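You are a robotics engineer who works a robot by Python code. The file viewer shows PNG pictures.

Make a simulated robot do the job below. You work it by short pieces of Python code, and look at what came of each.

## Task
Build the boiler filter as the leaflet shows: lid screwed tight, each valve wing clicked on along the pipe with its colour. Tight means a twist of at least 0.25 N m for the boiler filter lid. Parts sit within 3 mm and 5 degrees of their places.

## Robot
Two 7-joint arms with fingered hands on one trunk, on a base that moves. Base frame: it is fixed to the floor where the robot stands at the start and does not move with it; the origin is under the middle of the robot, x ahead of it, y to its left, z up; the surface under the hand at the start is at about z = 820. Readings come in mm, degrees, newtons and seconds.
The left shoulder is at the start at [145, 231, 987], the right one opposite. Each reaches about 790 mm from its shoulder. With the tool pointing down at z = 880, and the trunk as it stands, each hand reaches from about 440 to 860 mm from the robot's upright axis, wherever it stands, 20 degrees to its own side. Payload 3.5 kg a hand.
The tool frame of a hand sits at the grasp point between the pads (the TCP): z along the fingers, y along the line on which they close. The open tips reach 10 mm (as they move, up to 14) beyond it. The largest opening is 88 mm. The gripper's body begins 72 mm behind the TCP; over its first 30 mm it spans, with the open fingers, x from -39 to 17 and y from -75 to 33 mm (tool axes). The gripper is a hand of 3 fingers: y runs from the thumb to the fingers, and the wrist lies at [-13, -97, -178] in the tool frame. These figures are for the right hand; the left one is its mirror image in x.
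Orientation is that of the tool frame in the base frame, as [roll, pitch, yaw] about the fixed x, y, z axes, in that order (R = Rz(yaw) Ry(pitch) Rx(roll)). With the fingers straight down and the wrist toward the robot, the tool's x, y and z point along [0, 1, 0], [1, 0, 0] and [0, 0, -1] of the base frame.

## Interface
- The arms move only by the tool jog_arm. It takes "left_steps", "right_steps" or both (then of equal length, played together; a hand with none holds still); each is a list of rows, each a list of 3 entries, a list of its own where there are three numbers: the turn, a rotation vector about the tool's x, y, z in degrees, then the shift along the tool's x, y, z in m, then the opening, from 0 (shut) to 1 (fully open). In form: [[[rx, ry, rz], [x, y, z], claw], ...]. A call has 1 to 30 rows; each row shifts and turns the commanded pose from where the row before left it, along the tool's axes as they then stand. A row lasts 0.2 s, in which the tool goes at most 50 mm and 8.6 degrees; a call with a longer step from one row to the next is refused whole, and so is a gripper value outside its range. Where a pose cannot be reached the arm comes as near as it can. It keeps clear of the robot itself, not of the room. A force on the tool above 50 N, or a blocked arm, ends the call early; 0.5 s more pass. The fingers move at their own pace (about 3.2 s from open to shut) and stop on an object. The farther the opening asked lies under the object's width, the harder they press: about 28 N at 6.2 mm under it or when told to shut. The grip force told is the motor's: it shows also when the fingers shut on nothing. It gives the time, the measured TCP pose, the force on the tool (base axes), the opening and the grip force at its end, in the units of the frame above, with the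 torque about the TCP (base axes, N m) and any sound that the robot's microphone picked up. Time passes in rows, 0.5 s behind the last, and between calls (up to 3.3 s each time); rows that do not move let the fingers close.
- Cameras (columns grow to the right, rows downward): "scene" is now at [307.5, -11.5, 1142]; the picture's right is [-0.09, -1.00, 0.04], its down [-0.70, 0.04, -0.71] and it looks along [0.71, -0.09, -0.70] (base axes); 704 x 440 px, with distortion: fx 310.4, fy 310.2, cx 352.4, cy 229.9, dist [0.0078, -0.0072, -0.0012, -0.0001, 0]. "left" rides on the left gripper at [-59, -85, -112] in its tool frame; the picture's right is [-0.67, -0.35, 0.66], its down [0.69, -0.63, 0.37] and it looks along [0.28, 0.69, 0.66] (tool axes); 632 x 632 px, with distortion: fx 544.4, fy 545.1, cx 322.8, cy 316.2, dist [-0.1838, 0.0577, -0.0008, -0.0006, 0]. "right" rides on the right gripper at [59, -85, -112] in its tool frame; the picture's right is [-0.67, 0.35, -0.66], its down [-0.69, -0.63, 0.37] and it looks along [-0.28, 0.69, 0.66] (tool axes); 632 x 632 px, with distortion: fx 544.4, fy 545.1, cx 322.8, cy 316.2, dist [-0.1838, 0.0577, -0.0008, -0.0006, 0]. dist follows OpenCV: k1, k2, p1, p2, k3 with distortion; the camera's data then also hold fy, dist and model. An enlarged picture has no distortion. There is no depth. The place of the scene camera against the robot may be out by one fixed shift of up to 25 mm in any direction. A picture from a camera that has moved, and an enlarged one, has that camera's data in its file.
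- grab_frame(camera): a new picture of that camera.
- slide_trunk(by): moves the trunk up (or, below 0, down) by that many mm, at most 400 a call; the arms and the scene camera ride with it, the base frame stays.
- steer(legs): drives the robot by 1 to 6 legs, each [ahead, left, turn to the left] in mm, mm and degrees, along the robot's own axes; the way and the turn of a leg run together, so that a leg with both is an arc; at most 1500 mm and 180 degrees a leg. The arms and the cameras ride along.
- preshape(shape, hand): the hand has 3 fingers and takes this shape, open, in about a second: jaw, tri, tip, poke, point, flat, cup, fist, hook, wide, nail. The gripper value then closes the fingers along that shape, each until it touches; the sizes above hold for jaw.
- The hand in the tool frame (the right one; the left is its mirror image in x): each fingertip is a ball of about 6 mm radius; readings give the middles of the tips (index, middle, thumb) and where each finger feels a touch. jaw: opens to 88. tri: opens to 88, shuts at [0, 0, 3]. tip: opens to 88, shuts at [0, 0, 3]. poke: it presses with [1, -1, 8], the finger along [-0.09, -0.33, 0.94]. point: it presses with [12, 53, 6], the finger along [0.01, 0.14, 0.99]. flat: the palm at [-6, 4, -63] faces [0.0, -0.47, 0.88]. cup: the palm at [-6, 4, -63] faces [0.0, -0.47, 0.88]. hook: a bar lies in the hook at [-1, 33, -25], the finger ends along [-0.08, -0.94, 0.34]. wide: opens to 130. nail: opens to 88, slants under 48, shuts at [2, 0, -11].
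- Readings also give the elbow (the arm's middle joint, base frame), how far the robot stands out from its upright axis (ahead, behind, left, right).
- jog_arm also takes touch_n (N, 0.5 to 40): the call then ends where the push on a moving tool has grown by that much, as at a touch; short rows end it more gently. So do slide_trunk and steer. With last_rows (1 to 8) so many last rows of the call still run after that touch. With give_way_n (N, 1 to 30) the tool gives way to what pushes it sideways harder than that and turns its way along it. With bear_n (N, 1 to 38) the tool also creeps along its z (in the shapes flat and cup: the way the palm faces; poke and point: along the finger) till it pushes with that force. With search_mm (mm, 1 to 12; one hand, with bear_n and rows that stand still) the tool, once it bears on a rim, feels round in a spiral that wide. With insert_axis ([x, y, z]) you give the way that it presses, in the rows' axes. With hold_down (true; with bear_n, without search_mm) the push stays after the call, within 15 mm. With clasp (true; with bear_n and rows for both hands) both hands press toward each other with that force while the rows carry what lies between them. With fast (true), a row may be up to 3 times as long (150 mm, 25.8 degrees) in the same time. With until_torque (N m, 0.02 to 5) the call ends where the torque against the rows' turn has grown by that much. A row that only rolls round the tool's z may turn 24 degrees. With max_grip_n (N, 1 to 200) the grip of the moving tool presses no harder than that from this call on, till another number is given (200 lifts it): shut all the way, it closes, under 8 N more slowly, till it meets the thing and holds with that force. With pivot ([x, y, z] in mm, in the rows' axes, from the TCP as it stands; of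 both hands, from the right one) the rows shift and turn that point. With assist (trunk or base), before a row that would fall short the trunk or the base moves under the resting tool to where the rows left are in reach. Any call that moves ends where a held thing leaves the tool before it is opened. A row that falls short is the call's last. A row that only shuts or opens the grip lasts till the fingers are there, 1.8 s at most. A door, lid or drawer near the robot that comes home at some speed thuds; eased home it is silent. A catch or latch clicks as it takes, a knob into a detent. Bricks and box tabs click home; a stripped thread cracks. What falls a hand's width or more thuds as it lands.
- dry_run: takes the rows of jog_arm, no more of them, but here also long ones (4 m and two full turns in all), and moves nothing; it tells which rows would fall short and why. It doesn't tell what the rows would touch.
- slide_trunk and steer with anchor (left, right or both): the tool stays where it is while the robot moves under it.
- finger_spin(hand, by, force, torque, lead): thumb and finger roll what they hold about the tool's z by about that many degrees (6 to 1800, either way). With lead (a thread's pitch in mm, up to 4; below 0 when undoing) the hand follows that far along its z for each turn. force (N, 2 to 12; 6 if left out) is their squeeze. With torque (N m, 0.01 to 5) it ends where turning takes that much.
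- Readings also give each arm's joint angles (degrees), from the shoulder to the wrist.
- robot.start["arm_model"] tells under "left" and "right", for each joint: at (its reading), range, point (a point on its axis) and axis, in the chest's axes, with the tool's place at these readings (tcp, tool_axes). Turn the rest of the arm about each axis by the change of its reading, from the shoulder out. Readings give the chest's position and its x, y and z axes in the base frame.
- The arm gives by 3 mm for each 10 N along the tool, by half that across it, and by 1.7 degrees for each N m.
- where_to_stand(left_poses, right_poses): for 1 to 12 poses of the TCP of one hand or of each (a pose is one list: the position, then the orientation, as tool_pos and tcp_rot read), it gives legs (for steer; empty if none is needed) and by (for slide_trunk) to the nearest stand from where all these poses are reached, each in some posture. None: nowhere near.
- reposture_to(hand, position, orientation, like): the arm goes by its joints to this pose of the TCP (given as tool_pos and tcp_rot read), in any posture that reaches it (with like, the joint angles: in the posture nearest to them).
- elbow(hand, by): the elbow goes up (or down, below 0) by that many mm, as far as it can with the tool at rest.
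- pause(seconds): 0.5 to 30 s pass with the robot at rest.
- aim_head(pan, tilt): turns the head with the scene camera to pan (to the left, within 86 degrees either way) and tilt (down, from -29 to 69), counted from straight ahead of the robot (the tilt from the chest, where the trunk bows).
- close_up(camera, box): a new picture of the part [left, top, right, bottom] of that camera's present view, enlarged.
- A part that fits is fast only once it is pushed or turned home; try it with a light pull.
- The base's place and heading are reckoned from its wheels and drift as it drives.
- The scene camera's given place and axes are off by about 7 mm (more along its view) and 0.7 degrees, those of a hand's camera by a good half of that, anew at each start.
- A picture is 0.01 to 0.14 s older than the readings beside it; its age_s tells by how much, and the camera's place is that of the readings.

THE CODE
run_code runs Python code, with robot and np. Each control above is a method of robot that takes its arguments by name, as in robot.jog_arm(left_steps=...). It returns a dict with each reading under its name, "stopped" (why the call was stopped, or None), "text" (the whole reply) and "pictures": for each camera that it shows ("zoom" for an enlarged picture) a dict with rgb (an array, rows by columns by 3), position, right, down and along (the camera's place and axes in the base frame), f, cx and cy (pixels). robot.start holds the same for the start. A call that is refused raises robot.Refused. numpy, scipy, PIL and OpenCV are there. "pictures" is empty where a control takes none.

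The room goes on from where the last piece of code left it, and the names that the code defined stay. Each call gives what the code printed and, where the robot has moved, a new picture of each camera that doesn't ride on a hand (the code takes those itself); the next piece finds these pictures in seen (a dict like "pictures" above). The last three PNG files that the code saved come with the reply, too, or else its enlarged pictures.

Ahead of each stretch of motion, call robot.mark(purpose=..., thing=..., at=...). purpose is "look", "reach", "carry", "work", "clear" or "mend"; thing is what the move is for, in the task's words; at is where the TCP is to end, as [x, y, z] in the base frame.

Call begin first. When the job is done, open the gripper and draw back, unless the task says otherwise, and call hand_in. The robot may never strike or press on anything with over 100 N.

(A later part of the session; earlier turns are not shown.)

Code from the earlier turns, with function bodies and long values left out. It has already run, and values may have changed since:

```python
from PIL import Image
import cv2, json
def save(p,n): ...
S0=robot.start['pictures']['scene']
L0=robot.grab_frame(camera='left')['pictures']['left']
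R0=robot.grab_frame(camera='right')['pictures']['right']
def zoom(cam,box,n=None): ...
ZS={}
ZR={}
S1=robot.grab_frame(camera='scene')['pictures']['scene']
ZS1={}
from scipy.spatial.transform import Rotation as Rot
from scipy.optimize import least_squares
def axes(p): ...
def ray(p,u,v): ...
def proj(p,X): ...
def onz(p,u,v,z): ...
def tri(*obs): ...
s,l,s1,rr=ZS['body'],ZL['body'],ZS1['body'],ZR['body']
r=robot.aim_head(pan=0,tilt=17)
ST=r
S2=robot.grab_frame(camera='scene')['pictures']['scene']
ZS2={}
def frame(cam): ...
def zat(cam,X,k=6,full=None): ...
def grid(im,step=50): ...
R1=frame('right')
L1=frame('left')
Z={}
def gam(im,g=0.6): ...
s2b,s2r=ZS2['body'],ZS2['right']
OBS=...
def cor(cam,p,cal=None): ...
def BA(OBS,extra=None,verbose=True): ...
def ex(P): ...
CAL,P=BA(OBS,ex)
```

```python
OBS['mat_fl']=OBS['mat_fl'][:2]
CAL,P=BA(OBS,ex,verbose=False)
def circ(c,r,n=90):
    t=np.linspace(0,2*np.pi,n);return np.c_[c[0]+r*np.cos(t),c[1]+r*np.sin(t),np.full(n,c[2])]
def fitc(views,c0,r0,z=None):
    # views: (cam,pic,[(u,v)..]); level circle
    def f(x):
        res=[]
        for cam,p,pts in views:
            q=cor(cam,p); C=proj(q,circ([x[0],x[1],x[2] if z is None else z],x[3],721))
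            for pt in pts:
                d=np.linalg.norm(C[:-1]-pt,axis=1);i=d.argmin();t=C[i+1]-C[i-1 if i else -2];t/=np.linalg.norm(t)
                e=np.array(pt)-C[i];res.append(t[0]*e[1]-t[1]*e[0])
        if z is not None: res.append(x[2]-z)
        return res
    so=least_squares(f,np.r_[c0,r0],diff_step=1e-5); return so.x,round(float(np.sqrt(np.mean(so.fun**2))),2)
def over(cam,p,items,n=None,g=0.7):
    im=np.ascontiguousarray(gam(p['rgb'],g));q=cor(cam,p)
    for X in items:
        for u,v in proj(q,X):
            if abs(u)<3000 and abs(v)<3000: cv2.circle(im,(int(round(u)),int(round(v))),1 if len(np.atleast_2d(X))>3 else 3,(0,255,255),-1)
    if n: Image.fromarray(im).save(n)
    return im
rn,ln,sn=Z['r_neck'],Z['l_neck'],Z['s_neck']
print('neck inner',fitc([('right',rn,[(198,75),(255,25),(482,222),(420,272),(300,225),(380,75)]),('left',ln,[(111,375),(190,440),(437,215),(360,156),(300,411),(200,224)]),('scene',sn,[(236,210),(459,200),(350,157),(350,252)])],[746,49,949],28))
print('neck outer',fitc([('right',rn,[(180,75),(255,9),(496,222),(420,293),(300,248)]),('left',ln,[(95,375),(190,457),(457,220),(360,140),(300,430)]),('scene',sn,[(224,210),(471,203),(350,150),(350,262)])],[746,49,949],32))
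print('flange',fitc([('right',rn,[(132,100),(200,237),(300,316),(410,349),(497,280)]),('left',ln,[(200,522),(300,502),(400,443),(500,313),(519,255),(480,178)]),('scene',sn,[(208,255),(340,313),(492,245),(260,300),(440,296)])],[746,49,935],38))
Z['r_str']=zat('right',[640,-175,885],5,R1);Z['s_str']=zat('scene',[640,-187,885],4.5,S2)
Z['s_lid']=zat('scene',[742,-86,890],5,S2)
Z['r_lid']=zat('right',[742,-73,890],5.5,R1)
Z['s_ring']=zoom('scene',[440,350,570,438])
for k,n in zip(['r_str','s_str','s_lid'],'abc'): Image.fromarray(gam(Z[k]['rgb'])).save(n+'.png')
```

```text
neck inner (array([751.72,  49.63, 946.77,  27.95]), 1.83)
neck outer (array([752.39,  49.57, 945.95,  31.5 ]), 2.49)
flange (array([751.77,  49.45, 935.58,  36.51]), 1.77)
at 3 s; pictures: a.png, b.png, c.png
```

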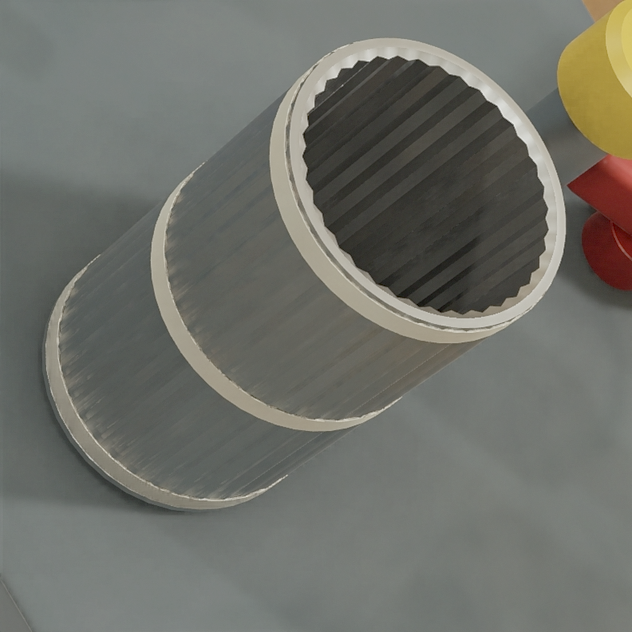

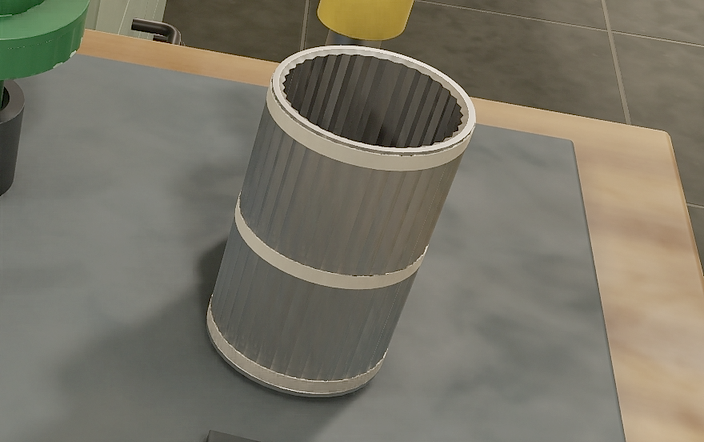

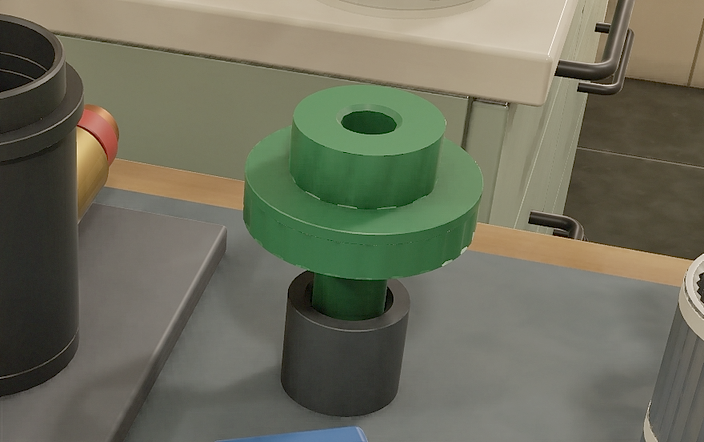

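```python
print('str top',fitc([('right',Z['r_str'],[(289,135),(385,38),(566,215),(470,330),(360,280),(500,88)]),('scene',Z['s_str'],[(272,82),(345,44),(476,118),(400,155),(320,134)])],[620,-175,925],26))
print('str bottom',fitc([('right',Z['r_str'],[(43,350),(70,437),(130,493),(200,511)]),('scene',Z['s_str'],[(207,325),(250,378),(320,398),(365,383)])],[620,-175,830],26))
print('lid knob',fitc([('right',ZR['lid'],[(427,195),(475,157),(581,265),(535,309),(465,270)]),('scene',Z['s_lid'],[(293,118),(365,85),(446,125),(375,159)])],[742,-73,929],22))
print('lid rim top',fitc([('right',ZR['lid'],[(344,225),(410,155),(400,333),(510,391),(590,320)]),('scene',Z['s_lid'],[(245,172),(370,234),(483,180),(290,219),(450,220)])],[742,-73,910],37))
print('lid rim bot',fitc([('right',ZR['lid'],[(319,258),(370,360),(490,420)]),('scene',Z['s_lid'],[(244,210),(370,279),(290,265),(450,263)])],[742,-73,890],37))
print('lid hole',fitc([('right',ZR['lid'],[(475,220),(490,208),(532,250),(515,264)]),('scene',Z['s_lid'],[(342,122),(396,123),(369,110),(369,135)])],[742,-73,929],8))
print('stand top',fitc([('right',ZR['lid'],[(329,345),(360,398),(412,424)]),('scene',Z['s_lid'],[(287,292),(350,330),(410,298)])],[742,-73,865],20))
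Image.fromarray(gam(Z['s_ring']['rgb'])).save('a.png')
Z['s_bw']=zat('scene',[670,-62,845],6,S2);Z['r_bw']=zat('right',[670,-50,845],6,R1)
Image.fromarray(gam(Z['s_bw']['rgb'])).save('b.png');Image.fromarray(gam(Z['r_bw']['rgb'])).save('c.png')
```

```text
str top (array([ 648.07, -170.  ,  926.1 ,   27.3 ]), 1.23)
str bottom (array([ 648.76, -170.01,  830.25,   26.99]), 1.03)
lid knob (array([743.89, -73.71, 928.  ,  23.02]), 1.21)
lid rim top (array([743.06, -73.7 , 910.22,  36.71]), 0.65)
lid rim bot (array([743.65, -73.7 , 893.68,  36.25]), 0.96)
lid hole (array([742.26, -73.74, 927.9 ,   8.36]), 0.51)
stand top (array([743.59, -73.68, 863.77,  20.21]), 0.19)
at 3 s; pictures: a.png, b.png, c.png
```

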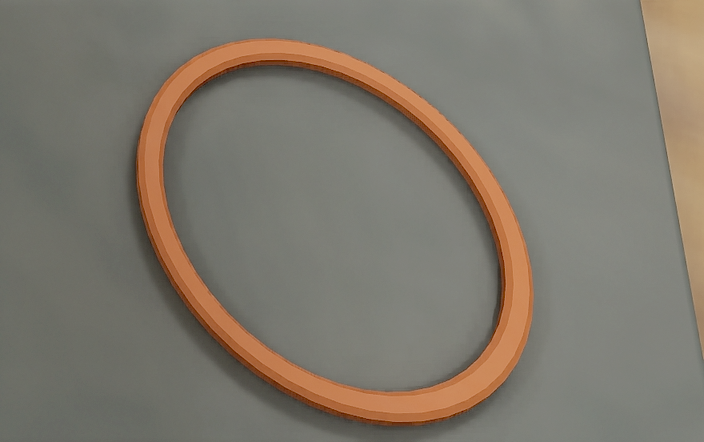

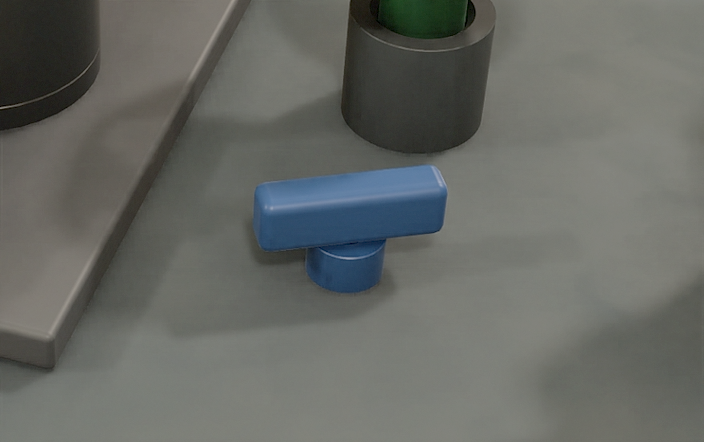

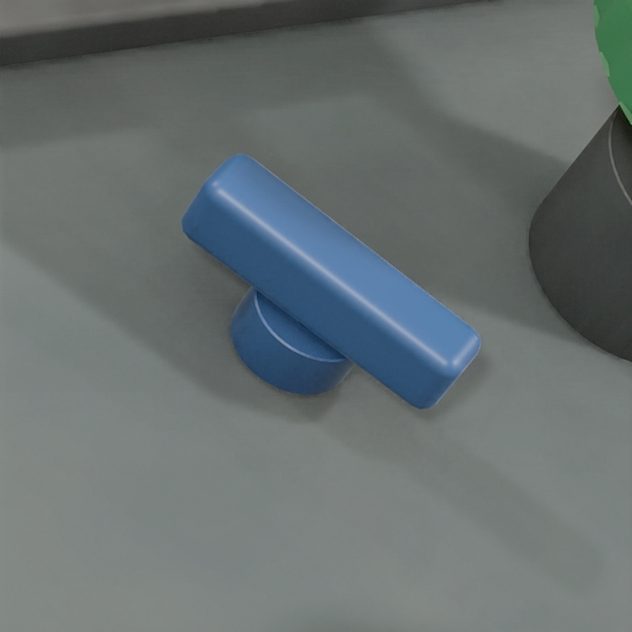

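```python
print('ring outer',fitc([('scene',Z['s_ring'],[(137,165),(265,38),(534,290),(395,423),(440,115),(220,335)]),('right',ZR['bars'],[(0,297),(131,415),(0,560),(90,330),(100,500)])],[460,-160,832],36))
print('ring inner',fitc([('scene',Z['s_ring'],[(163,165),(270,65),(498,285),(385,391),(420,133),(240,313)]),('right',ZR['bars'],[(0,315),(110,415),(0,542),(75,345),(85,487)])],[460,-160,832],32))
cs,cr=cor('scene',Z['s_bw']),cor('right',Z['r_bw'])
a=tri((cs,268,206),(cr,214,188));b=tri((cs,443,188),(cr,451,368));c=tri((cs,263,184),(cr,242,156));d=tri((cs,435,167),(cr,478,339))
print(a,b,c,d)
print('hub top',fitc([('scene',Z['s_bw'],[(320,252),(350,259),(380,247)]),('right',Z['r_bw'],[(256,300),(280,340),(330,361)])],[670,-50,840],9))
print('hub bot',fitc([('scene',Z['s_bw'],[(308,272),(345,292),(378,278)]),('right',Z['r_bw'],[(231,335),(260,379),(310,394)])],[670,-50,830],9))
for n in P: print(n,P[n])
print('red stem',onz(cor('right',rn),524,323,P['bstem'][2]))
d=P['pl_fr']-P['pl_nr'];print(np.degrees(np.arctan2(d[1],d[0])),np.linalg.norm(d))
cr=cor('right',ZR['str'])
for uv in [(583,335),(576,360),(466,270)]: print(onz(cr,*uv,857))
```

```text
ring outer (array([ 454.55, -131.46,  833.22,   36.56]), 1.39)
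ring inner (array([ 455.12, -131.88,  831.17,   30.98]), 2.88)
(array([667.8, -25.7, 856.8]), [0.2, 0.2]) (array([674.4, -70. , 856.5]), [0.1, 0.1]) (array([674.9, -24.7, 858.4]), [0.2, 0.2]) (array([682.9, -69.1, 856.6]), [0.2, 0.2])
hub top (array([677.39, -46.85, 839.27,  10.03]), 0.17)
hub bot (array([675.45, -47.04, 829.21,   9.58]), 0.16)
bstem [685.52  73.99 899.29]
pl_nr [637.17  27.67 841.11]
pl_fr [824.22 -40.45 841.07]
pl_nl [678.92 139.64 841.02]
lidhole [742.81 -73.79 928.85]
yellow [ 699.56 -186.07  937.78]
bar1 [ 539.01 -190.29  838.57]
bar2 [ 568.67 -201.36  838.54]
mat_fr [ 754.9  -313.68  829.52]
tab_fr [ 771.34 -363.    821.85]
mat_fl [909.86  97.93 829.5 ]
foot [928.69 146.26 827.09]
mat_nl [517.14 244.66 829.49]
leaf_tr [ 891.7   163.62 1087.53]
red stem [817.57  25.44 899.29]
-20.01060611365611 199.0697940055868
[ 766.66 -246.75  857.  ]
[ 756.91 -249.27  857.  ]
[ 750.66 -205.9   857.  ]
at 3 s; pictures: none, as the robot has not moved
```

```python
c0=cor('scene',S0);c1=cor('scene',S1)
print('table edge',onz(c0,0,346,822),onz(c0,200,438,822),onz(c1,239,288,822),onz(cor('right',R0),0,607,822))
AM=robot.start['arm_model']
def fk(hand,q):
    m=AM[hand];R=np.eye(3);t=np.zeros(3);pts=[]
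    for a,p,q0,qq in zip(m['axis'],m['point'],m['at'],q):
        a=np.array(a);p=np.array(p);pts.append(R@p+t)
        Ri=Rot.from_rotvec(a/np.linalg.norm(a)*np.radians(qq-q0)).as_matrix()
        t=t+R@(p-Ri@p);R=R@Ri
    return R@np.array(m['tcp'])+t,R@np.array(m['tool_axes']).T,np.array(pts)
def down(yaw): return Rot.from_euler('xyz',[180,0,90+yaw],degrees=True)   # yaw = heading of tool y
def pose(p,yaw): return [*map(float,p),180.,0.,90.+yaw]
RP=[pose([648,-170,915],0),pose([752,50,1050],20),pose([455,-131,838],0),pose([743,-74,920],0),pose([752,50,965],70),pose([752,50,965],-30),pose([700,-186,930],0),pose([752,50,1090],20),pose([676,-47,850],8),pose([685,74,915],70),pose([818,25,915],70),pose([755,-227,850],15)]
for q in RP: print(q,robot.where_to_stand(right_poses=[q])['text'])
print(robot.where_to_stand(right_poses=RP)['text'])
print(robot.where_to_stand(right_poses=RP,left_poses=[pose([700,120,850],-30)])['text'])
```

```text
table edge [490.5  345.28 822.  ] [389.08 118.63 822.  ] [654.6  759.03 822.  ] [ 374.89 -208.22  822.  ]
[648.0, -170.0, 915.0, 180.0, 0.0, 90.0] legs: []
by: 0.0
[752.0, 50.0, 1050.0, 180.0, 0.0, 110.0] legs: [[75.0, 150.0, 0.0], [0.0, 0.0, 15.0]]
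by: 0.0
[455.0, -131.0, 838.0, 180.0, 0.0, 90.0] legs: []
by: 0.0
[743.0, -74.0, 920.0, 180.0, 0.0, 90.0] legs: [[0.0, 0.0, 15.0]]
by: 0.0
[752.0, 50.0, 965.0, 180.0, 0.0, 160.0] legs: [[75.0, 150.0, 0.0], [0.0, 0.0, 30.0]]
by: 0.0
[752.0, 50.0, 965.0, 180.0, 0.0, 60.0] legs: [[75.0, 150.0, 0.0], [0.0, 0.0, 15.0]]
by: 0.0
[700.0, -186.0, 930.0, 180.0, 0.0, 90.0] legs: []
by: 0.0
[752.0, 50.0, 1090.0, 180.0, 0.0, 110.0] legs: [[150.0, 300.0, 0.0]]
by: 0.0
[676.0, -47.0, 850.0, 180.0, 0.0, 98.0] legs: []
by: 0.0
[685.0, 74.0, 915.0, 180.0, 0.0, 160.0] legs: [[75.0, 150.0, 0.0]]
by: 0.0
[818.0, 25.0, 915.0, 180.0, 0.0, 160.0] legs: [[75.0, 0.0, 0.0], [0.0, 0.0, 60.0]]
by: 0.0
[755.0, -227.0, 850.0, 180.0, 0.0, 105.0] legs: [[0.0, 0.0, 15.0]]
by: 0.0
legs: [[150.0, 150.0, 0.0], [0.0, 0.0, 60.0]]
by: 0.0
legs: [[225.0, 375.0, 0.0], [0.0, 0.0, -15.0]]
by: 0.0
at 3 s; pictures: scene
```

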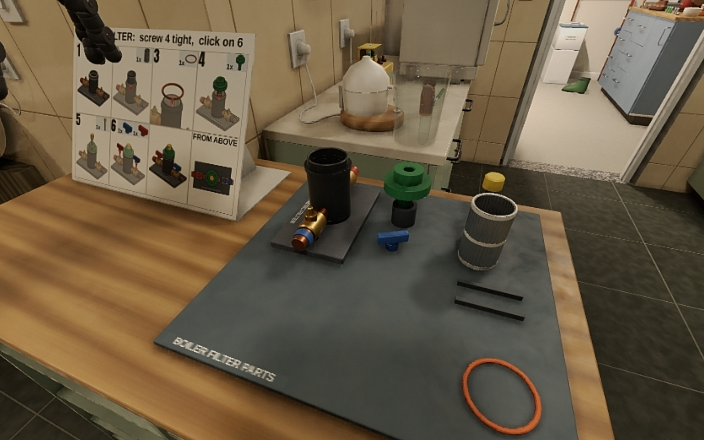

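```python
import time
CH_P=np.array(ST['chest position'])-[1.2,-.4,0];CH_R=np.array(ST['chest axes']).T
def rod(a,t):
    K=np.array([[0,-a[2],a[1]],[a[2],0,-a[0]],[-a[1],a[0],0]]);return np.eye(3)+np.sin(t)*K+(1-np.cos(t))*K@K
MM={h:(np.array(AM[h]['axis']),np.array(AM[h]['point']),np.array(AM[h]['at']),np.array(AM[h]['range']),np.array(AM[h]['tcp']),np.array(AM[h]['tool_axes']).T) for h in AM}
def fkj(h,q):
    A,Pp,q0,rg,tcp,TA=MM[h];R=np.eye(3);t=np.zeros(3);ps=[];ax=[]
    for i in range(7):
        ps.append(R@Pp[i]+t);ax.append(R@A[i]);Ri=rod(A[i],np.radians(q[i]-q0[i]));t=t+R@(Pp[i]-Ri@Pp[i]);R=R@Ri
    p=R@tcp+t;ax=np.array(ax);ps=np.array(ps)
    return p,R@TA,np.r_[np.cross(ax,p-ps).T/300,ax.T],ps
def ik(h,p,R,q,base=(0,0,0),it=60):
    B=rod([0,0,1],np.radians(base[2]));pc=CH_R.T@(B.T@(np.array(p,float)-[base[0],base[1],0])-CH_P);Rc=CH_R.T@B.T@R
    rg=MM[h][3];q=np.array(q,float)
    for k in range(it):
        pp,RR,J,ps=fkj(h,q);E=Rc@RR.T
        e=np.r_[(pc-pp)/300,0.5*np.array([E[2,1]-E[1,2],E[0,2]-E[2,0],E[1,0]-E[0,1]])]
        Ji=J.T@np.linalg.inv(J@J.T+1e-3*np.eye(6))
        g=np.exp(-(q-rg[:,0])/15)-np.exp(-(rg[:,1]-q)/15)
        dq=np.degrees(Ji@e)+(np.eye(7)-Ji@J)@g*(15 if k<it-6 else 0)
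        q=np.clip(q+dq*min(1,15/np.abs(dq).max()),rg[:,0],rg[:,1])
    err=np.linalg.norm(e)*300
    return q,err,np.minimum(q-rg[:,0],rg[:,1]-q).min()
qn=np.array([130,70,-60,100,-110,120,-150.])
t0=time.time()
for base in [(0,0,0),(90,200,10),(120,300,0),(75,150,20)]:
    print('BASE',base)
    for name,p in [('str',[648,-170,915]),('hi',[752,50,1070]),('ring',[455,-131,838]),('lidon',[752,50,965]),('lid',[743,-74,920]),('bst',[685,74,910]),('rst',[818,25,935]),('rw',[755,-227,850])]:
        out=[]
        for yaw in [-70,-45,-20,0,20,45,70,95,120]:
            q,e,m=ik('right',p,down(yaw).as_matrix(),qn,base,40);out.append(f'{m:4.0f}' if e<1.5 else '   -')
        print(f'{name:6}',*out)
print(time.time()-t0)
```

```text
BASE (0, 0, 0)
str      31   32   32   31   10    -    -    -    1
hi        -    -    -    -    -    -    -    -    -
ring     20   10    3    -    -    4    -    -    -
lidon     -    -    -    -    -    -    -    -    -
lid       -   34   36   22    0    -    -    -    -
bst       -    -   35   35   19    -    -    -    -
rst       -    -    -    -    -    -    -    -    -
rw       35   36   37   17    -    -    -    -    -
BASE (90, 200, 10)
str       7   23   22    7    -    -    -    -    0
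hi       14   17   23   10    -    -    -    -    -
ring      -    -    -    -    -    -    -    -    -
lidon    25   28   30   24    5    -    -    -    3
lid      24   22   29   15    -    -    -    -    -
bst      27   28   25   23   21    -    -    -    -
rst      33   31   34   19    -    -    -    -    -
rw       20   27   24    -    -    -    -    -    -
BASE (120, 300, 0)
str      13   28   16    -    -    -    -    0    0
hi       15   20   18    3    -    -    -    -    -
ring      -    -    -    -    -    -    -    -    0
lidon    26   29   33   17    -    -    -    -    -
lid      25   25   25    4    -    -    -    -    -
bst      28   26   24   23   11    -    -    -    -
rst      33   32   30   11    -    -    -    -    -
rw       26   33    9    -    -    -    -    -    -
BASE (75, 150, 20)
str      22   18   12    8    -    -    -    -    0
hi       11   14   21   11    -    -    -    -    -
ring      -    -    -    -    -    -    -    -    -
lidon    23   25   26   26    8    -    -    -    -
lid      18   16   27   19    -    -    -    -    0
bst      26   25   22   20   21    -    -    -    -
rst      30   27   29   21    1    -    -    -    -
rw       17   29   28    2    -    -    -    -    -
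2.083576202392578
at 3 s; pictures: none, as the robot has not moved
```

```python
qB=np.array([130,70,-60,100,130,-120,70.])
yaws=[-110,-90,-70,-45,-20,0,20,45,70,95,120]
def table(h,q0,base,pts):
    print('BASE',base,h,q0[4]>0);print('      ',*[f'{y:4d}' for y in yaws])
    for name,p in pts:
        out=[]
        for yaw in yaws:
            q,e,m=ik(h,p,down(yaw/2).as_matrix(),q0,base,15)
            q,e,m=ik(h,p,down(yaw).as_matrix(),q,base,40);out.append(f'{m:4.0f}' if e<1.5 else '   -')
        print(f'{name:6}',*out)
pts=[('str',[648,-170,915]),('hi',[752,50,1070]),('ring',[455,-131,838]),('lidon',[752,50,965]),('lid',[743,-74,920]),('bw',[676,-47,850]),('bst',[685,74,910]),('rst',[818,25,935]),('rw',[755,-227,850])]
for base in [(0,0,0),(90,200,10),(120,300,0),(75,150,20)]:
    table('right',qB,base,pts)
for base in [(0,0,0),(0,0,-20),(20,0,-30)]:
    table('left',qB,base,pts)
    table('right',qn,base,pts)
```

```text
BASE (0, 0, 0) right True
       -110  -90  -70  -45  -20    0   20   45   70   95  120
str       -    3   13   29   47   45   47   49   34   19    -
hi        -    -    -    -    -    -    -    -    -    -    -
ring      -    -    -    -    3    -    -    5   13   23   14
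lidon     -    -    -    -    -    -    -    -    -    -    -
lid       -    -    -   34   52   56   58   47    -    -    -
bw        -    -   12   27   51   58   58   64   50   38    -
bst       -    -    -    -   37   44   48   48   39    -    -
rst       -    -    -    -    -    -    -    -    -    -    -
rw        -    -   35   55   66   67   62   47    -    -    -
BASE (90, 200, 10) right True
       -110  -90  -70  -45  -20    0   20   45   70   95  120
str       -    -   10   23   22   21   21   17    0    -    -
hi        -    -   10   22   36   44   42   32   18    -    -
ring      -    -    -    -    -    -    -    -    -    1    -
lidon     -    0   11   27   44   43   45   41   27   10    -
lid       -    2   14   38   37   39   44   31   20    3    -
bw        -    -    0   21   17   18   22   31   18   11    -
bst       -    -    2   13   25   23   25   31   32   17    -
rst       -    7   20   40   55   58   58   45   33   23    -
rw        5   17   37   46   40   38   31   20   23    -    -
BASE (120, 300, 0) right True
       -110  -90  -70  -45  -20    0   20   45   70   95  120
str       -    7   31   31   29   28   27    7    1    -    -
hi        -    -   16   28   40   44   40   28   13    -    -
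ring      -    -    -    -    -    -    -    -    5    -    -
lidon     -    6   16   36   45   45   49   37   23    3    -
lid       0   10   24   45   44   47   45   30   18    -    -
bw        -    -    9   24   22   25   30   31   19    6    -
bst       -    -    6   21   24   24   27   35   26   10    -
rst       -   14   27   47   60   62   56   43   33    -    -
rw       17   32   53   55   51   49   36   35    -    -    -
BASE (75, 150, 20) right True
       -110  -90  -70  -45  -20    0   20   45   70   95  120
str       -    8   15   18   13   10    9   13    6    -    -
hi        -    -    7   18   33   42   40   31   17    -    -
ring      -    -    -    -    -    -    -    -    -    -    -
lidon     -    -    6   22   41   39   41   40   26   11    -
lid       -    -    6   32   33   34   34   27    9    3    -
bw        -    -    -   15   13   13   17   25   16    0    -
bst       -    -    -    8   22   20   21   27   31   17    0
rst       -    3   15   34   53   53   56   43   31   19    -
rw        -   10   33   33   27   26   27    8    -    0    -
BASE (0, 0, 0) left True
       -110  -90  -70  -45  -20    0   20   45   70   95  120
str       -    -   28   35   33   26    -    -    -    -    -
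hi        -    -    -    -    -    -    -    -    -    -    -
ring     42   44   37   34   36   24   13    4    -    -    -
lidon     -    -    -   30   45   45   36    -    -    -    -
lid       -    -    -    -   22    -    -    -    -    -    -
bw        -   34   49   54   54   50   44   31    -    -    -
bst       -   36   44   57   62   58   51   31   15    -    -
rst       -    -    -    -    -    -    -    -    -    -    -
rw        -    -    -    -    -    -    -    -    -    -    -
BASE (0, 0, 0) right False
       -110  -90  -70  -45  -20    0   20   45   70   95  120
str      21   30   31   32   32   31   11    -    -    -    -
hi        -    -    -    -    -    -    -    -    -    -    -
ring     33   28   20   10    3    -    -    4    -    -    -
lidon     -    -    -    -    -    -    -    -    -    -    -
lid       -    -    -   34   37   23    0    -    -    -    -
bw        -    -   37   37   35   37   26    -    -    -    -
bst       -    -    -    -   35   35   19    -    -    -    -
rst       -    -    -    -    -    -    -    -    -    -    -
rw        -    -   35   37   37   18    -    -    -    -    -
BASE (0, 0, -20) left True
       -110  -90  -70  -45  -20    0   20   45   70   95  120
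str      34   43   54   58   56   49   32   16    -    -    -
hi        -    -   30   44   51   46   38   29    -    -    -
ring     28   20   15   11   14   11    4    0    -    -    -
lidon     -   29   36   49   59   58   48   33   16    -    -
lid       -   37   48   61   63   57   49   29    -    -    -
bw       27   38   51   46   42   44   33   14    3    -    -
bst       9   22   33   45   39   37   40   19    5    -    -
rst       -    -    -   44   56   57   52   32    -    -    -
rw        -    -    -   32   35   19    -    -    -    -    -
BASE (0, 0, -20) right False
       -110  -90  -70  -45  -20    0   20   45   70   95  120
str       -    -   22   33   36   23    -    -    -    -    -
hi        -    -    -    -    -    -    -    -    -    -    -
ring     30   29   30   31   24   20   20   16    -    -    -
lidon     -    -    -    -    -    -    -    -    -    -    -
lid       -    -    -    -    -    -    -    -    -    -    -
bw        -    -    -    -   22   25    2    -    -    -    -
bst       -    -    -    -    -    -    -    -    -    -    -
rst       -    -    -    -    -    -    -    -    -    -    -
rw        -    -    -    -    -    -    -    -    -    -    -
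BASE (20, 0, -30) left True
       -110  -90  -70  -45  -20    0   20   45   70   95  120
str      27   39   48   41   40   41   22    9    -    -    -
hi        -    7   21   34   44   41   31   21    9    -    -
ring     14    7    1    -    1    2    -    -    -    -    -
lidon     -   17   26   40   49   47   44   24    7    -    -
lid      21   31   42   54   50   51   40   19    4    -    -
bw       21   32   40   31   27   28   25    6    -    -    -
bst       3    7   20   33   27   25   26   11    -    -    -
rst       -   24   37   48   61   64   52   36   18    -    -
rw        -   38   55   66   66   61   46   10    -    -    -
BASE (20, 0, -30) right False
       -110  -90  -70  -45  -20    0   20   45   70   95  120
str       -    -    -   25   33   17    -    -    -    -    -
hi        -    -    -    -    -    -    -    -    -    -    -
ring     27   27   27   29   30   26   26   12    -    -    -
lidon     -    -    -    -    -    -    -    -    -    -    -
lid       -    -    -    -    -    -    -    -    -    -    -
bw        -    -    -    -    -    4    -    -    -    -    -
bst       -    -    -    -    -    -    -    -    -    -    -
rst       -    -    -    -    -    -    -    -    -    -    -
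rw        -    -    -    -    -    -    -    -    -    -    -
at 3 s; pictures: none, as the robot has not moved
```

```python
def marg(h,p,yaw,base,q0):
    q,e,m=ik(h,p,down(base[2]+(yaw-base[2])/2).as_matrix(),q0,base,12)
    q,e,m=ik(h,p,down(yaw).as_matrix(),q,base,35);return m if e<1.5 else -1
req=[('str',[648,-170,915],[-30]),('hi',[752,50,1090],[-30]),('ring',[455,-131,838],[-100,-70,-40]),('lid+',[752,50,965],[25]),('lid-',[752,50,965],[-85]),('bw',[676,-47,850],[9]),('b70',[685,74,910],[70]),('b-110',[685,74,910],[-110]),('r70',[818,25,925],[70]),('r-110',[818,25,925],[-110]),('rw',[755,-227,850],[21])]
print(' '*22,*[f'{n:>5}' for n,_,_ in req])
for n0 in [10,40]:
  for t in [-100,-50,0,50,100]:
    for th in [-20,-30,-40,-50]:
        base=(round(.94*n0+.342*t),round(-.342*n0+.94*t),th)
        print(f'{n0:3d} {str(base):18}',*[f"{max(marg('left',p,y,base,qB) for y in ys):5.0f}" for _,p,ys in req])
```

```text
str    hi  ring  lid+  lid-    bw   b70 b-110   r70 r-110    rw
 10 (-25, -97, -20)       48    44    18    50    -1    41    10    -1    -1    -1    38
 10 (-25, -97, -30)       38    41    10    50    20    32     4    -1    33    -1    51
 10 (-25, -97, -40)       30    35     3    33    10    25     5    -1    30    -1    45
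 10 (-25, -97, -50)       22    28     0    16    -1    13    13    -1    32    -1    45
 10 (-8, -50, -20)        51    47    19    46    28    41     7     3    -1    -1    22
 10 (-8, -50, -30)        39    41    10    45    18    31    -1    -1    26    -1    48
 10 (-8, -50, -40)        30    35     3    37    -1    24    -1    -1    21    -1    41
 10 (-8, -50, -50)        24    26    -1    19     2    19    12    -1    20    -1    39
 10 (9, -3, -20)          54    47    22    44    28    43     4     8    -1    -1    -1
 10 (9, -3, -30)          42    41    12    41    20    32    -1     3    20    -1    47
 10 (9, -3, -40)          32    36     4    41     3    23    -1    -1    15    -1    38
 10 (9, -3, -50)          25    27    -1    23     5    17     9    -1    11    -1    34
 10 (26, 44, -20)         56    47    26    43    30    39     3    13    -1    -1    -1
 10 (26, 44, -30)         46    42    16    39    23    34    -1     8    16    -1    31
 10 (26, 44, -40)         35    37     6    34     9    25    -1    -1    11    12    37
 10 (26, 44, -50)         27    30    -1    28     7    17     5    -1     6     7    31
 10 (44, 91, -20)         53    46    32    40    33    35     1    17    -1    -1    -1
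 10 (44, 91, -30)         52    43    21    35    26    29    -1    12    13    -1    -1
 10 (44, 91, -40)         40    38    11    31    16    25    -1    -1     8    19    39
 10 (44, 91, -50)         30    34     2    30     9    19    -1     2     2     9    29
 40 (3, -108, -20)        40    42    12    48    21    33     6    -1    29    -1    52
 40 (3, -108, -30)        31    36     4    46    12    25    -1    -1    25    -1    43
 40 (3, -108, -40)        23    31    -1    27    -1    19    14    -1    22    -1    39
 40 (3, -108, -50)        18    22    -1    11     0     8     7    -1    26    -1    39
 40 (20, -61, -20)        42    42    13    45    21    33     3     2    26    -1    47
 40 (20, -61, -30)        32    36     4    43    13    24    -1    -1    19    -1    40
 40 (20, -61, -40)        23    31    -1    31    -1    17    12    -1    14    -1    34
 40 (20, -61, -50)        17    21    -1    14     3    12     7    -1    12    -1    32
 40 (38, -14, -20)        46    42    15    43    23    35     1     6    20    -1    34
 40 (38, -14, -30)        34    37     6    39    16    24    -1    -1    14    -1    38
 40 (38, -14, -40)        25    32    -1    37     2    16    -1    -1     9     5    30
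 40 (38, -14, -50)        18    22    -1    17     6    10     5    -1     2    -1    27
 40 (55, 33, -20)         51    43    20    40    27    32     0    11    17    -1    -1
 40 (55, 33, -30)         39    38     9    35    20    27    -1     5    10    20    39
 40 (55, 33, -40)         28    33     0    31     6    18    -1    -1     5     8    29
 40 (55, 33, -50)         20    25    -1    23     9    11     2    -1    -1    -1    24
 40 (72, 80, -20)         52    44    26    34    30    29     0    16    15    -1    -1
 40 (72, 80, -30)         45    39    15    29    24    23    -1    11     8    22    33
 40 (72, 80, -40)         33    34     5    25    12    19    -1     0     3    12    29
 40 (72, 80, -50)         24    30    -1    29    11    12    -1     2    -1     0    23
at 3 s; pictures: none, as the robot has not moved
```

```python
robot.mark(purpose='look',thing='room between base and table')
r=robot.aim_head(pan=0,tilt=66)
SD=frame('scene');print({k:v for k,v in SD.items() if k!='rgb'})
Image.fromarray(gam(SD['rgb'])).resize((1408,880)).save('a.png')
```

```text
{'position': array([ 231.7,    0.1, 1088. ]), 'right': array([-0., -1.,  0.]), 'down': array([-1.  ,  0.  , -0.03]), 'along': array([ 0.03, -0.  , -1.  ]), 'f': 310.4, 'cx': 352.4, 'cy': 229.9, 'fy': 310.2, 'dist': array([ 0.01, -0.01, -0.  , -0.  ,  0.  ]), 'model': 'radial', 'age_s': 0.028}
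at 4 s; pictures: scene, a.png
```

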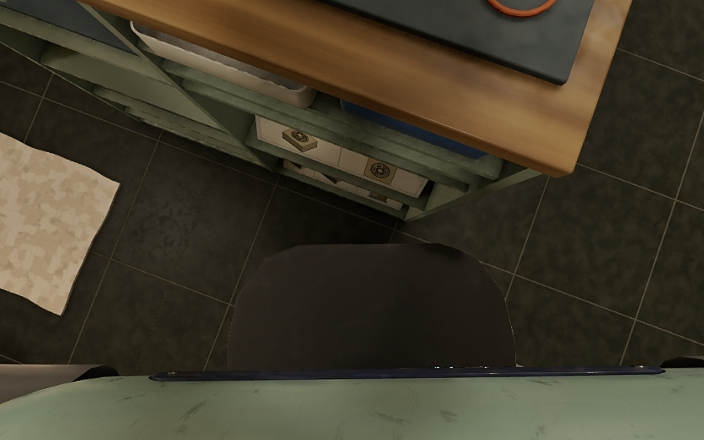

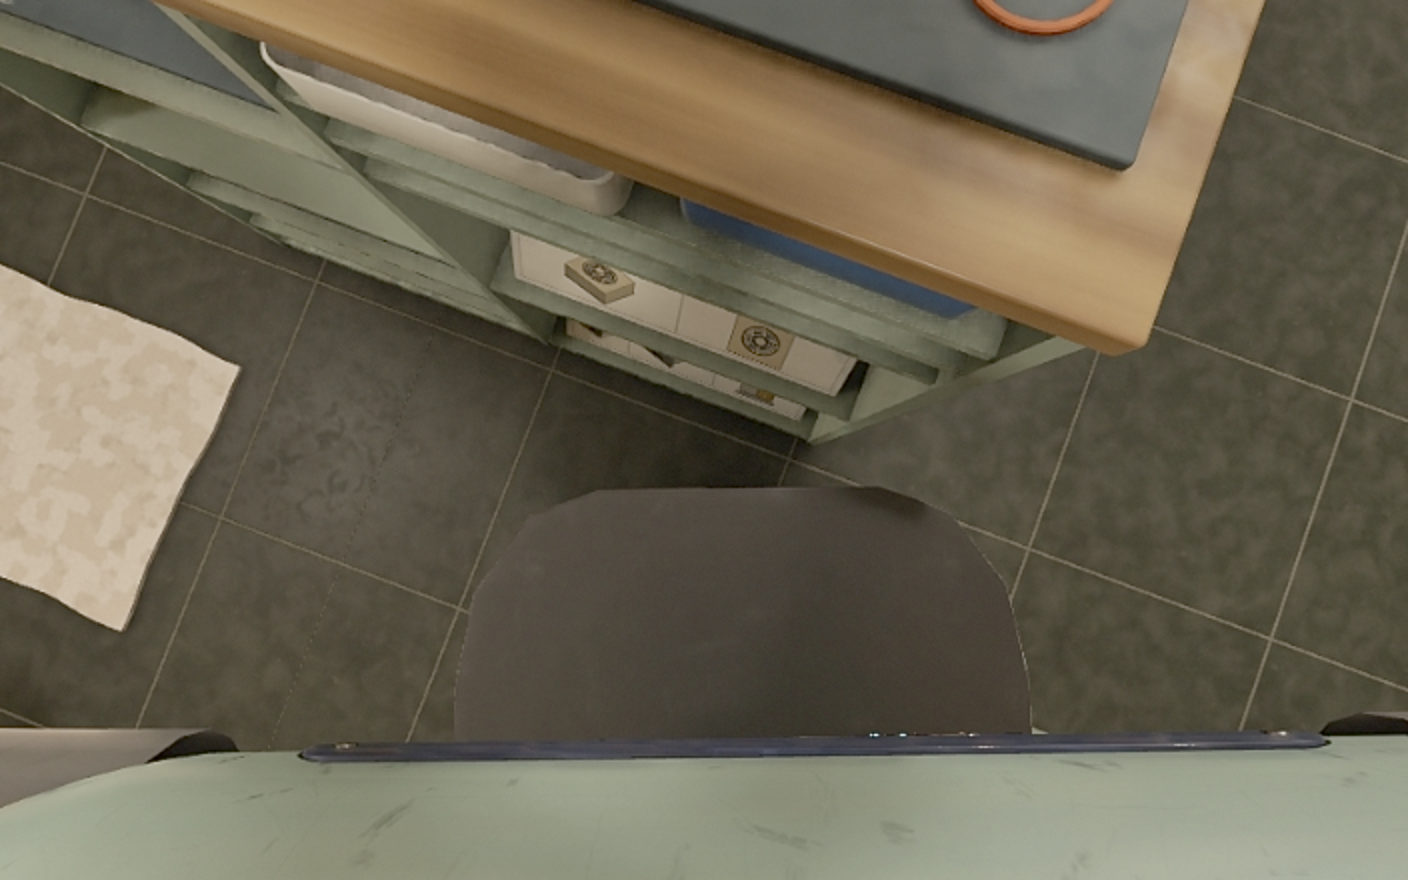

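```python
from scipy.spatial.transform import Slerp
from scipy.ndimage import gaussian_filter1d
ST=r
def cur(h): return np.array(ST[h+'_tool_pos'],float),Rot.from_euler('xyz',ST[h+'_tcp_rot'],degrees=True)
GR={'left':1.0,'right':1.0}
def mkrows(p0,R0_,g0,wps,v=40,w=7.5,blend=15,ease=True):
    # wps: (pos,Rot,grip); smooth path, eased at both ends
    Ps=[np.array(p0,float)];Rs=[R0_];Gs=[g0]
    for p,R,g in wps:
        Ps.append(Ps[-1] if p is None else np.array(p,float));Rs.append(Rs[-1] if R is None else R);Gs.append(Gs[-1] if g is None else g)
    T=np.r_[0,np.cumsum([max(np.linalg.norm(Ps[i+1]-Ps[i])/v,np.degrees((Rs[i].inv()*Rs[i+1]).magnitude())/w,1e-3) for i in range(len(wps))])]
    N=600;tt=np.linspace(0,T[-1],N);Pd=np.array([np.interp(tt,T,[p[k] for p in Ps]) for k in range(3)]).T
    if len(wps)>1 and blend:
        sg=blend/v/T[-1]*N;ext=np.r_[2*Pd[0]-Pd[:0:-1],Pd,2*Pd[-1]-Pd[-2::-1]]
        Pd=gaussian_filter1d(ext,sg,axis=0)[N-1:2*N-1]
    sl=Slerp(T,Rot.concatenate(Rs))
    n=max(1,int(np.ceil(T[-1])))
    if ease and T[-1]>1.5:
        wt=np.r_[.35,.75,np.ones(max(0,int(np.ceil(T[-1]-2.1)))),.7,.3]
    else: wt=np.ones(n)
    ts=np.minimum(np.cumsum(wt)/wt.sum()*T[-1],T[-1])
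    rows=[];pp,RR=Ps[0],Rs[0]
    for t in ts:
        p=np.array([np.interp(t,tt,Pd[:,k]) for k in range(3)]);R=sl(t)
        rows.append([np.degrees((RR.inv()*R).as_rotvec()).round(4).tolist(),(RR.inv().apply(p-pp)/1000).round(6).tolist(),round(float(np.interp(t,T,Gs)),4)])
        pp,RR=p,R
    return rows
def show(r,h='left'):
    print('t',r['t'],'stopped:',r['stopped'])
    for k in ['tool_pos','tcp_rot','force','wrist_torque','opening','grip_force','fingertips','joint angles']: print(' ',k,r.get(h+'_'+k),end=';')
    print()
    known=('t:','left_tool','left_tcp','left_force:','left_wrist','left_open','left_grip_f','left_shape','left_fingertips','left_joint','left_elbow','right_tool','right_tcp','right_force:','right_wrist','right_open','right_grip_f','right_shape','right_fingertips','right_joint','right_elbow','trunk travel','robot x','stands out','chest','head pan')
    for ln_ in r['text'].split('\n'):
        if not ln_.startswith(known): print('  >>',ln_)
def jog(h,rows,**kw):
    global ST
    ST=robot.jog_arm(**{h+'_steps':rows},**kw);GR[h]=rows[-1][2];show(ST,h);return ST
def go(h,wps,v=40,w=7.5,blend=15,ease=True,hold=0,**kw):
    rows=mkrows(*cur(h),GR[h],wps,v,w,blend,ease);rows+=[[[0,0,0],[0,0,0],rows[-1][2]]]*hold
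    return jog(h,rows,**kw)
def dry(h,wps,**kw):
    p,R=cur(h);rows=[]
    for q,Q in wps:
        q=np.array(q,float);rows.append([np.degrees((R.inv()*Q).as_rotvec()).tolist(),(R.inv().apply(q-p)/1000).tolist(),GR[h]]);p,R=q,Q
    return robot.dry_run(**{h+'_steps':rows},**kw)['text']
def asif(base,seq):
    B=Rot.from_euler('z',base[2],degrees=True).inv()
    return [(B.apply(np.array(p,float)-[base[0],base[1],0])+[1.2,-.4,0],B*down(y)) for p,y in seq]
seqA=[([648,-170,970],-75),([648,-170,920],-75),([648,-170,1060],-75),([752,50,1060],-60),([752,50,955],-60),([752,50,1000],-60),([455,-131,900],-70),([455,-131,836],-70),([455,-131,900],-70),([752,50,990],-60),([743,-74,980],10),([743,-74,920],10),([743,-74,1060],10),([752,50,1060],25),([752,50,965],25),([752,50,965],-30),([752,50,965],-85)]
seqB=[([700,-186,990],-40),([700,-186,930],-40),([700,-186,1060],-40),([752,50,1110],-50),([752,50,990],-50),([676,-47,990],9),([676,-47,850],9),([676,-47,930],9),([660,20,950],-50),([685,74,940],-110),([685,74,905],-110),([685,74,1020],-110),([755,-227,930],21),([755,-227,850],21),([755,-227,930],21),([800,-60,950],-60),([818,25,940],-110),([818,25,905],-110),([818,25,1020],-110)]
for base in [(58,48,-28),(66,62,-30)]:
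    print(base);print(dry('left',asif(base,seqA)));print(dry('left',asif(base,seqB)))
```

```text
(58, 48, -28)
every row is in reach
left fingertips at the last pose, as now bent (base frame): [[634.0, 282.0, 966.0], [646.0, 289.0, 965.0], [584.0, 368.0, 966.0]]
left hand would fall short: row 12, 19 (row 12: joint 5 at its end (1 is at the shoulder); short by 44.0 mm and 0.0 degrees; no clear posture reaches the last pose from here; it does with the base 100.0 mm ahead and 0.0 to the left; it does with the tool turned by [24.0, -18.0, 0.0] degrees about the base axes; with assist the robot looks for a place from which the rows are in reach)
left fingertips at the last pose, as now bent (base frame): [[683.0, 286.0, 1021.0], [697.0, 287.0, 1020.0], [674.0, 385.0, 1022.0]]
(66, 62, -30)
every row is in reach
left fingertips at the last pose, as now bent (base frame): [[624.0, 288.0, 966.0], [636.0, 295.0, 965.0], [571.0, 372.0, 966.0]]
left hand would fall short: row 12, 19 (row 12: joint 5 at its end (1 is at the shoulder); short by 39.0 mm and 0.0 degrees; no clear posture reaches the last pose from here; it does with the base 100.0 mm ahead and 0.0 to the left; it does with the tool turned by [25.0, -17.0, 0.0] degrees about the base axes; with assist the robot looks for a place from which the rows are in reach)
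left fingertips at the last pose, as now bent (base frame): [[673.0, 293.0, 1021.0], [687.0, 295.0, 1020.0], [661.0, 392.0, 1022.0]]
at 4 s; pictures: scene
```

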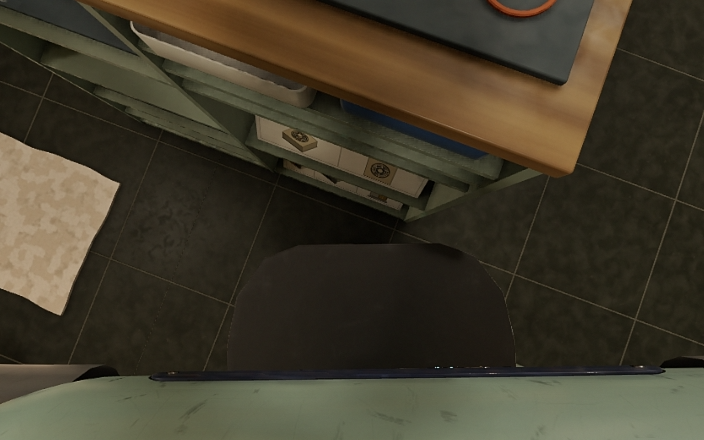

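```python
th=np.radians(-29);V=np.array([[np.sin(th)/th,-(1-np.cos(th))/th],[(1-np.cos(th))/th,np.sin(th)/th]])
a=np.linalg.solve(V,[61,55]);print(a)
robot.mark(purpose='reach',thing='boiler filter strainer',at=[636,-26,1108])
r=robot.steer(legs=[[float(a[0]),float(a[1]),-29.0]]);print(r['text'])
ST=robot.aim_head(pan=14,tilt=20)
S3=frame('scene');L3=frame('left');R3=frame('right')
save(L3,'a.png');save(R3,'b.png')
```

```text
[45.77 69.26]
t: 6.3
left_tool_pos: [634.5, -14.8, 1109.5]
left_tcp_rot: [-179.8, -0.1, 62.3]
left_force: [0.3, 0.5, -0.6]
left_wrist_torque: [-0.01, 0.0, 0.02]
left_opening: 87.7
left_grip_force: 0.1
left_shape: jaw
left_fingertips: [[-5.1, 49.1, 2.4], [8.9, 50.0, 2.8], [-0.4, -49.1, 0.8]]
left_joint angles: [132.5, 76.5, -57.8, 100.0, 137.3, -128.9, 100.3]
left_elbow: [550.6, 281.1, 1124.6]
right_tool_pos: [355.2, -305.5, 1155.9]
right_tcp_rot: [-179.8, 0.0, 62.3]
right_force: [-0.1, 0.3, -1.1]
right_wrist_torque: [0.02, 0.02, -0.01]
right_opening: 87.8
right_grip_force: 0.0
right_shape: jaw
right_fingertips: [[5.1, 48.6, 2.7], [-9.3, 49.9, 3.6], [0.5, -50.0, 0.1]]
right_joint angles: [154.5, 79.4, -66.7, 108.1, -125.7, 138.7, -167.1]
right_elbow: [107.3, -455.2, 1176.5]
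trunk travel left (down, up): [-73.0, 381.0]
robot x, y, heading: [61.0, 55.3, -27.7]
stands out: [604.0, 251.0, 499.0, 496.0]
chest position: [135.3, 14.0, 976.5]
chest axes: [[0.8205, -0.4314, -0.3749], [0.4655, 0.8851, 0.0003], [0.3317, -0.1748, 0.927]]
head pan, tilt: [0.0, 66.0]
at 8 s; pictures: scene, a.png, b.png
```

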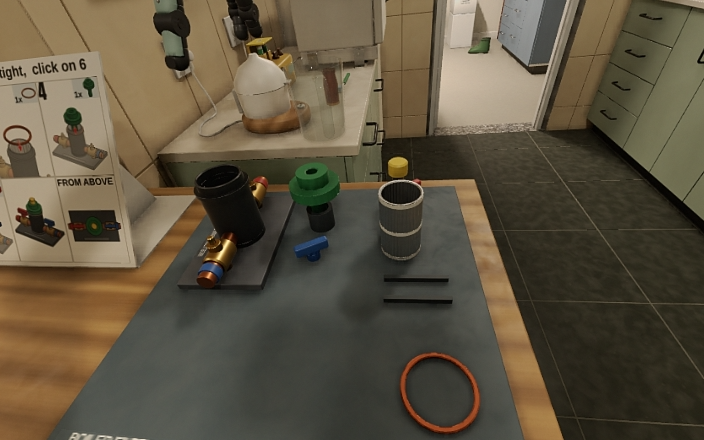

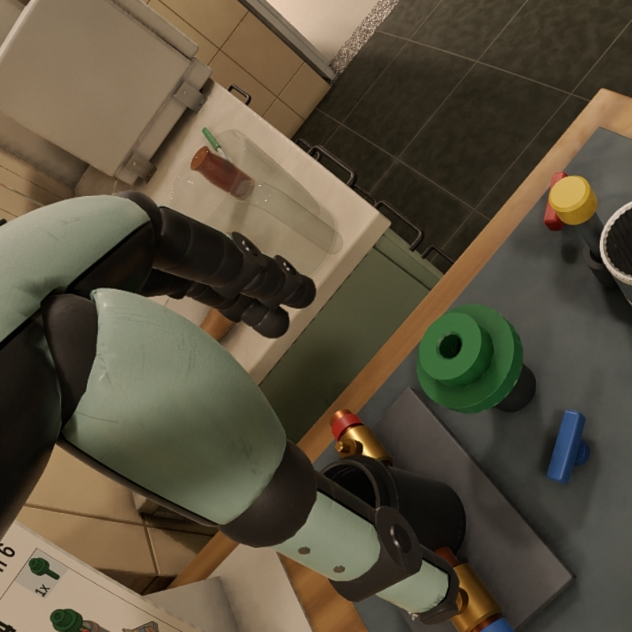

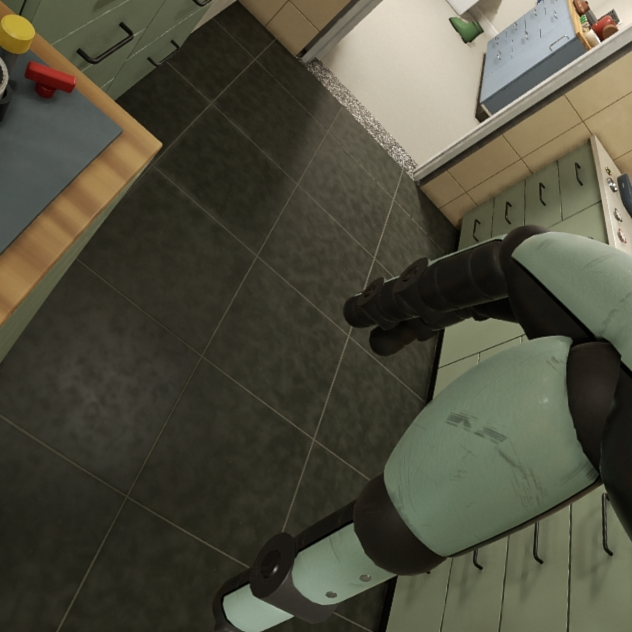

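```python
Z['l3_a']=zoom('left',[520,80,632,300],'a.png')
Z['l3_b']=zoom('left',[315,290,632,632],'b.png')
Z['r3_a']=zoom('right',[0,0,175,175],'c.png')
Z['s3_a']=zoom('scene',[165,155,355,295])
Z['s3_b']=zoom('scene',[350,150,490,310])
Z['s3_ring']=zoom('scene',[375,345,505,438])
Z['s3_str']=zoom('scene',[350,150,460,220])
Z['s3_neck']=zoom('scene',[175,150,290,220])
```

```text
at 8 s; pictures: a.png, b.png, c.png
```

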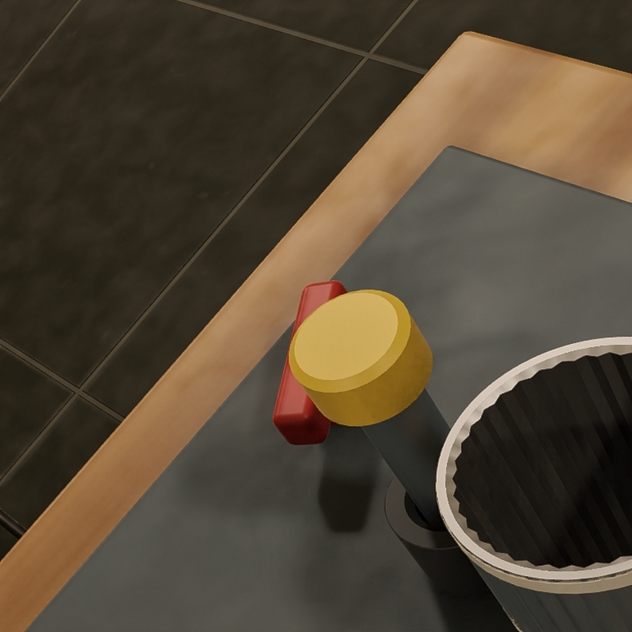

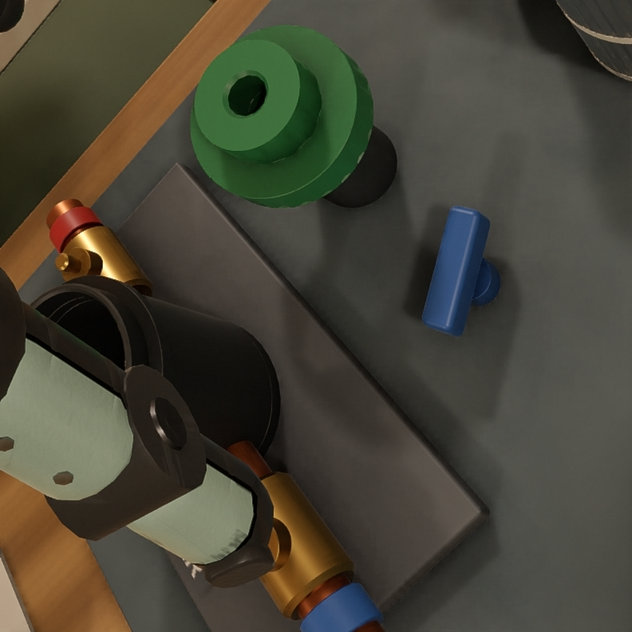

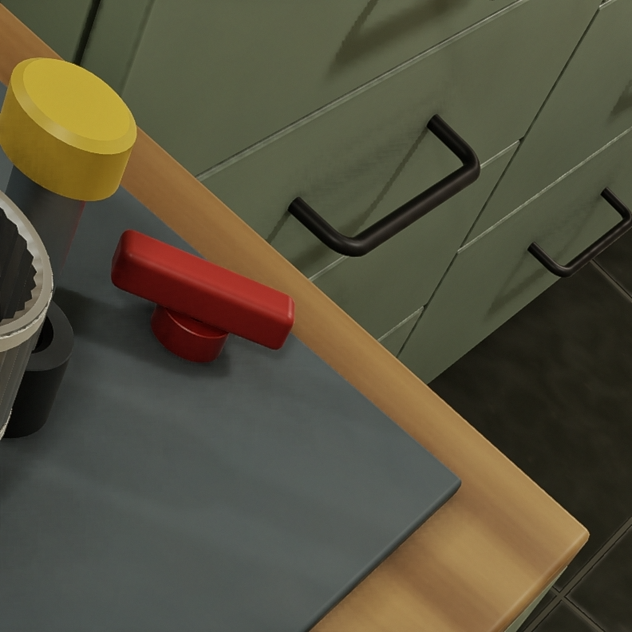

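```python
for k,n in zip(['s3_a','s3_b','s3_str'],'abc'): Image.fromarray(gam(Z[k]['rgb'],.75)).save(n+'.png')
```

```text
at 8 s; pictures: a.png, b.png, c.png
```

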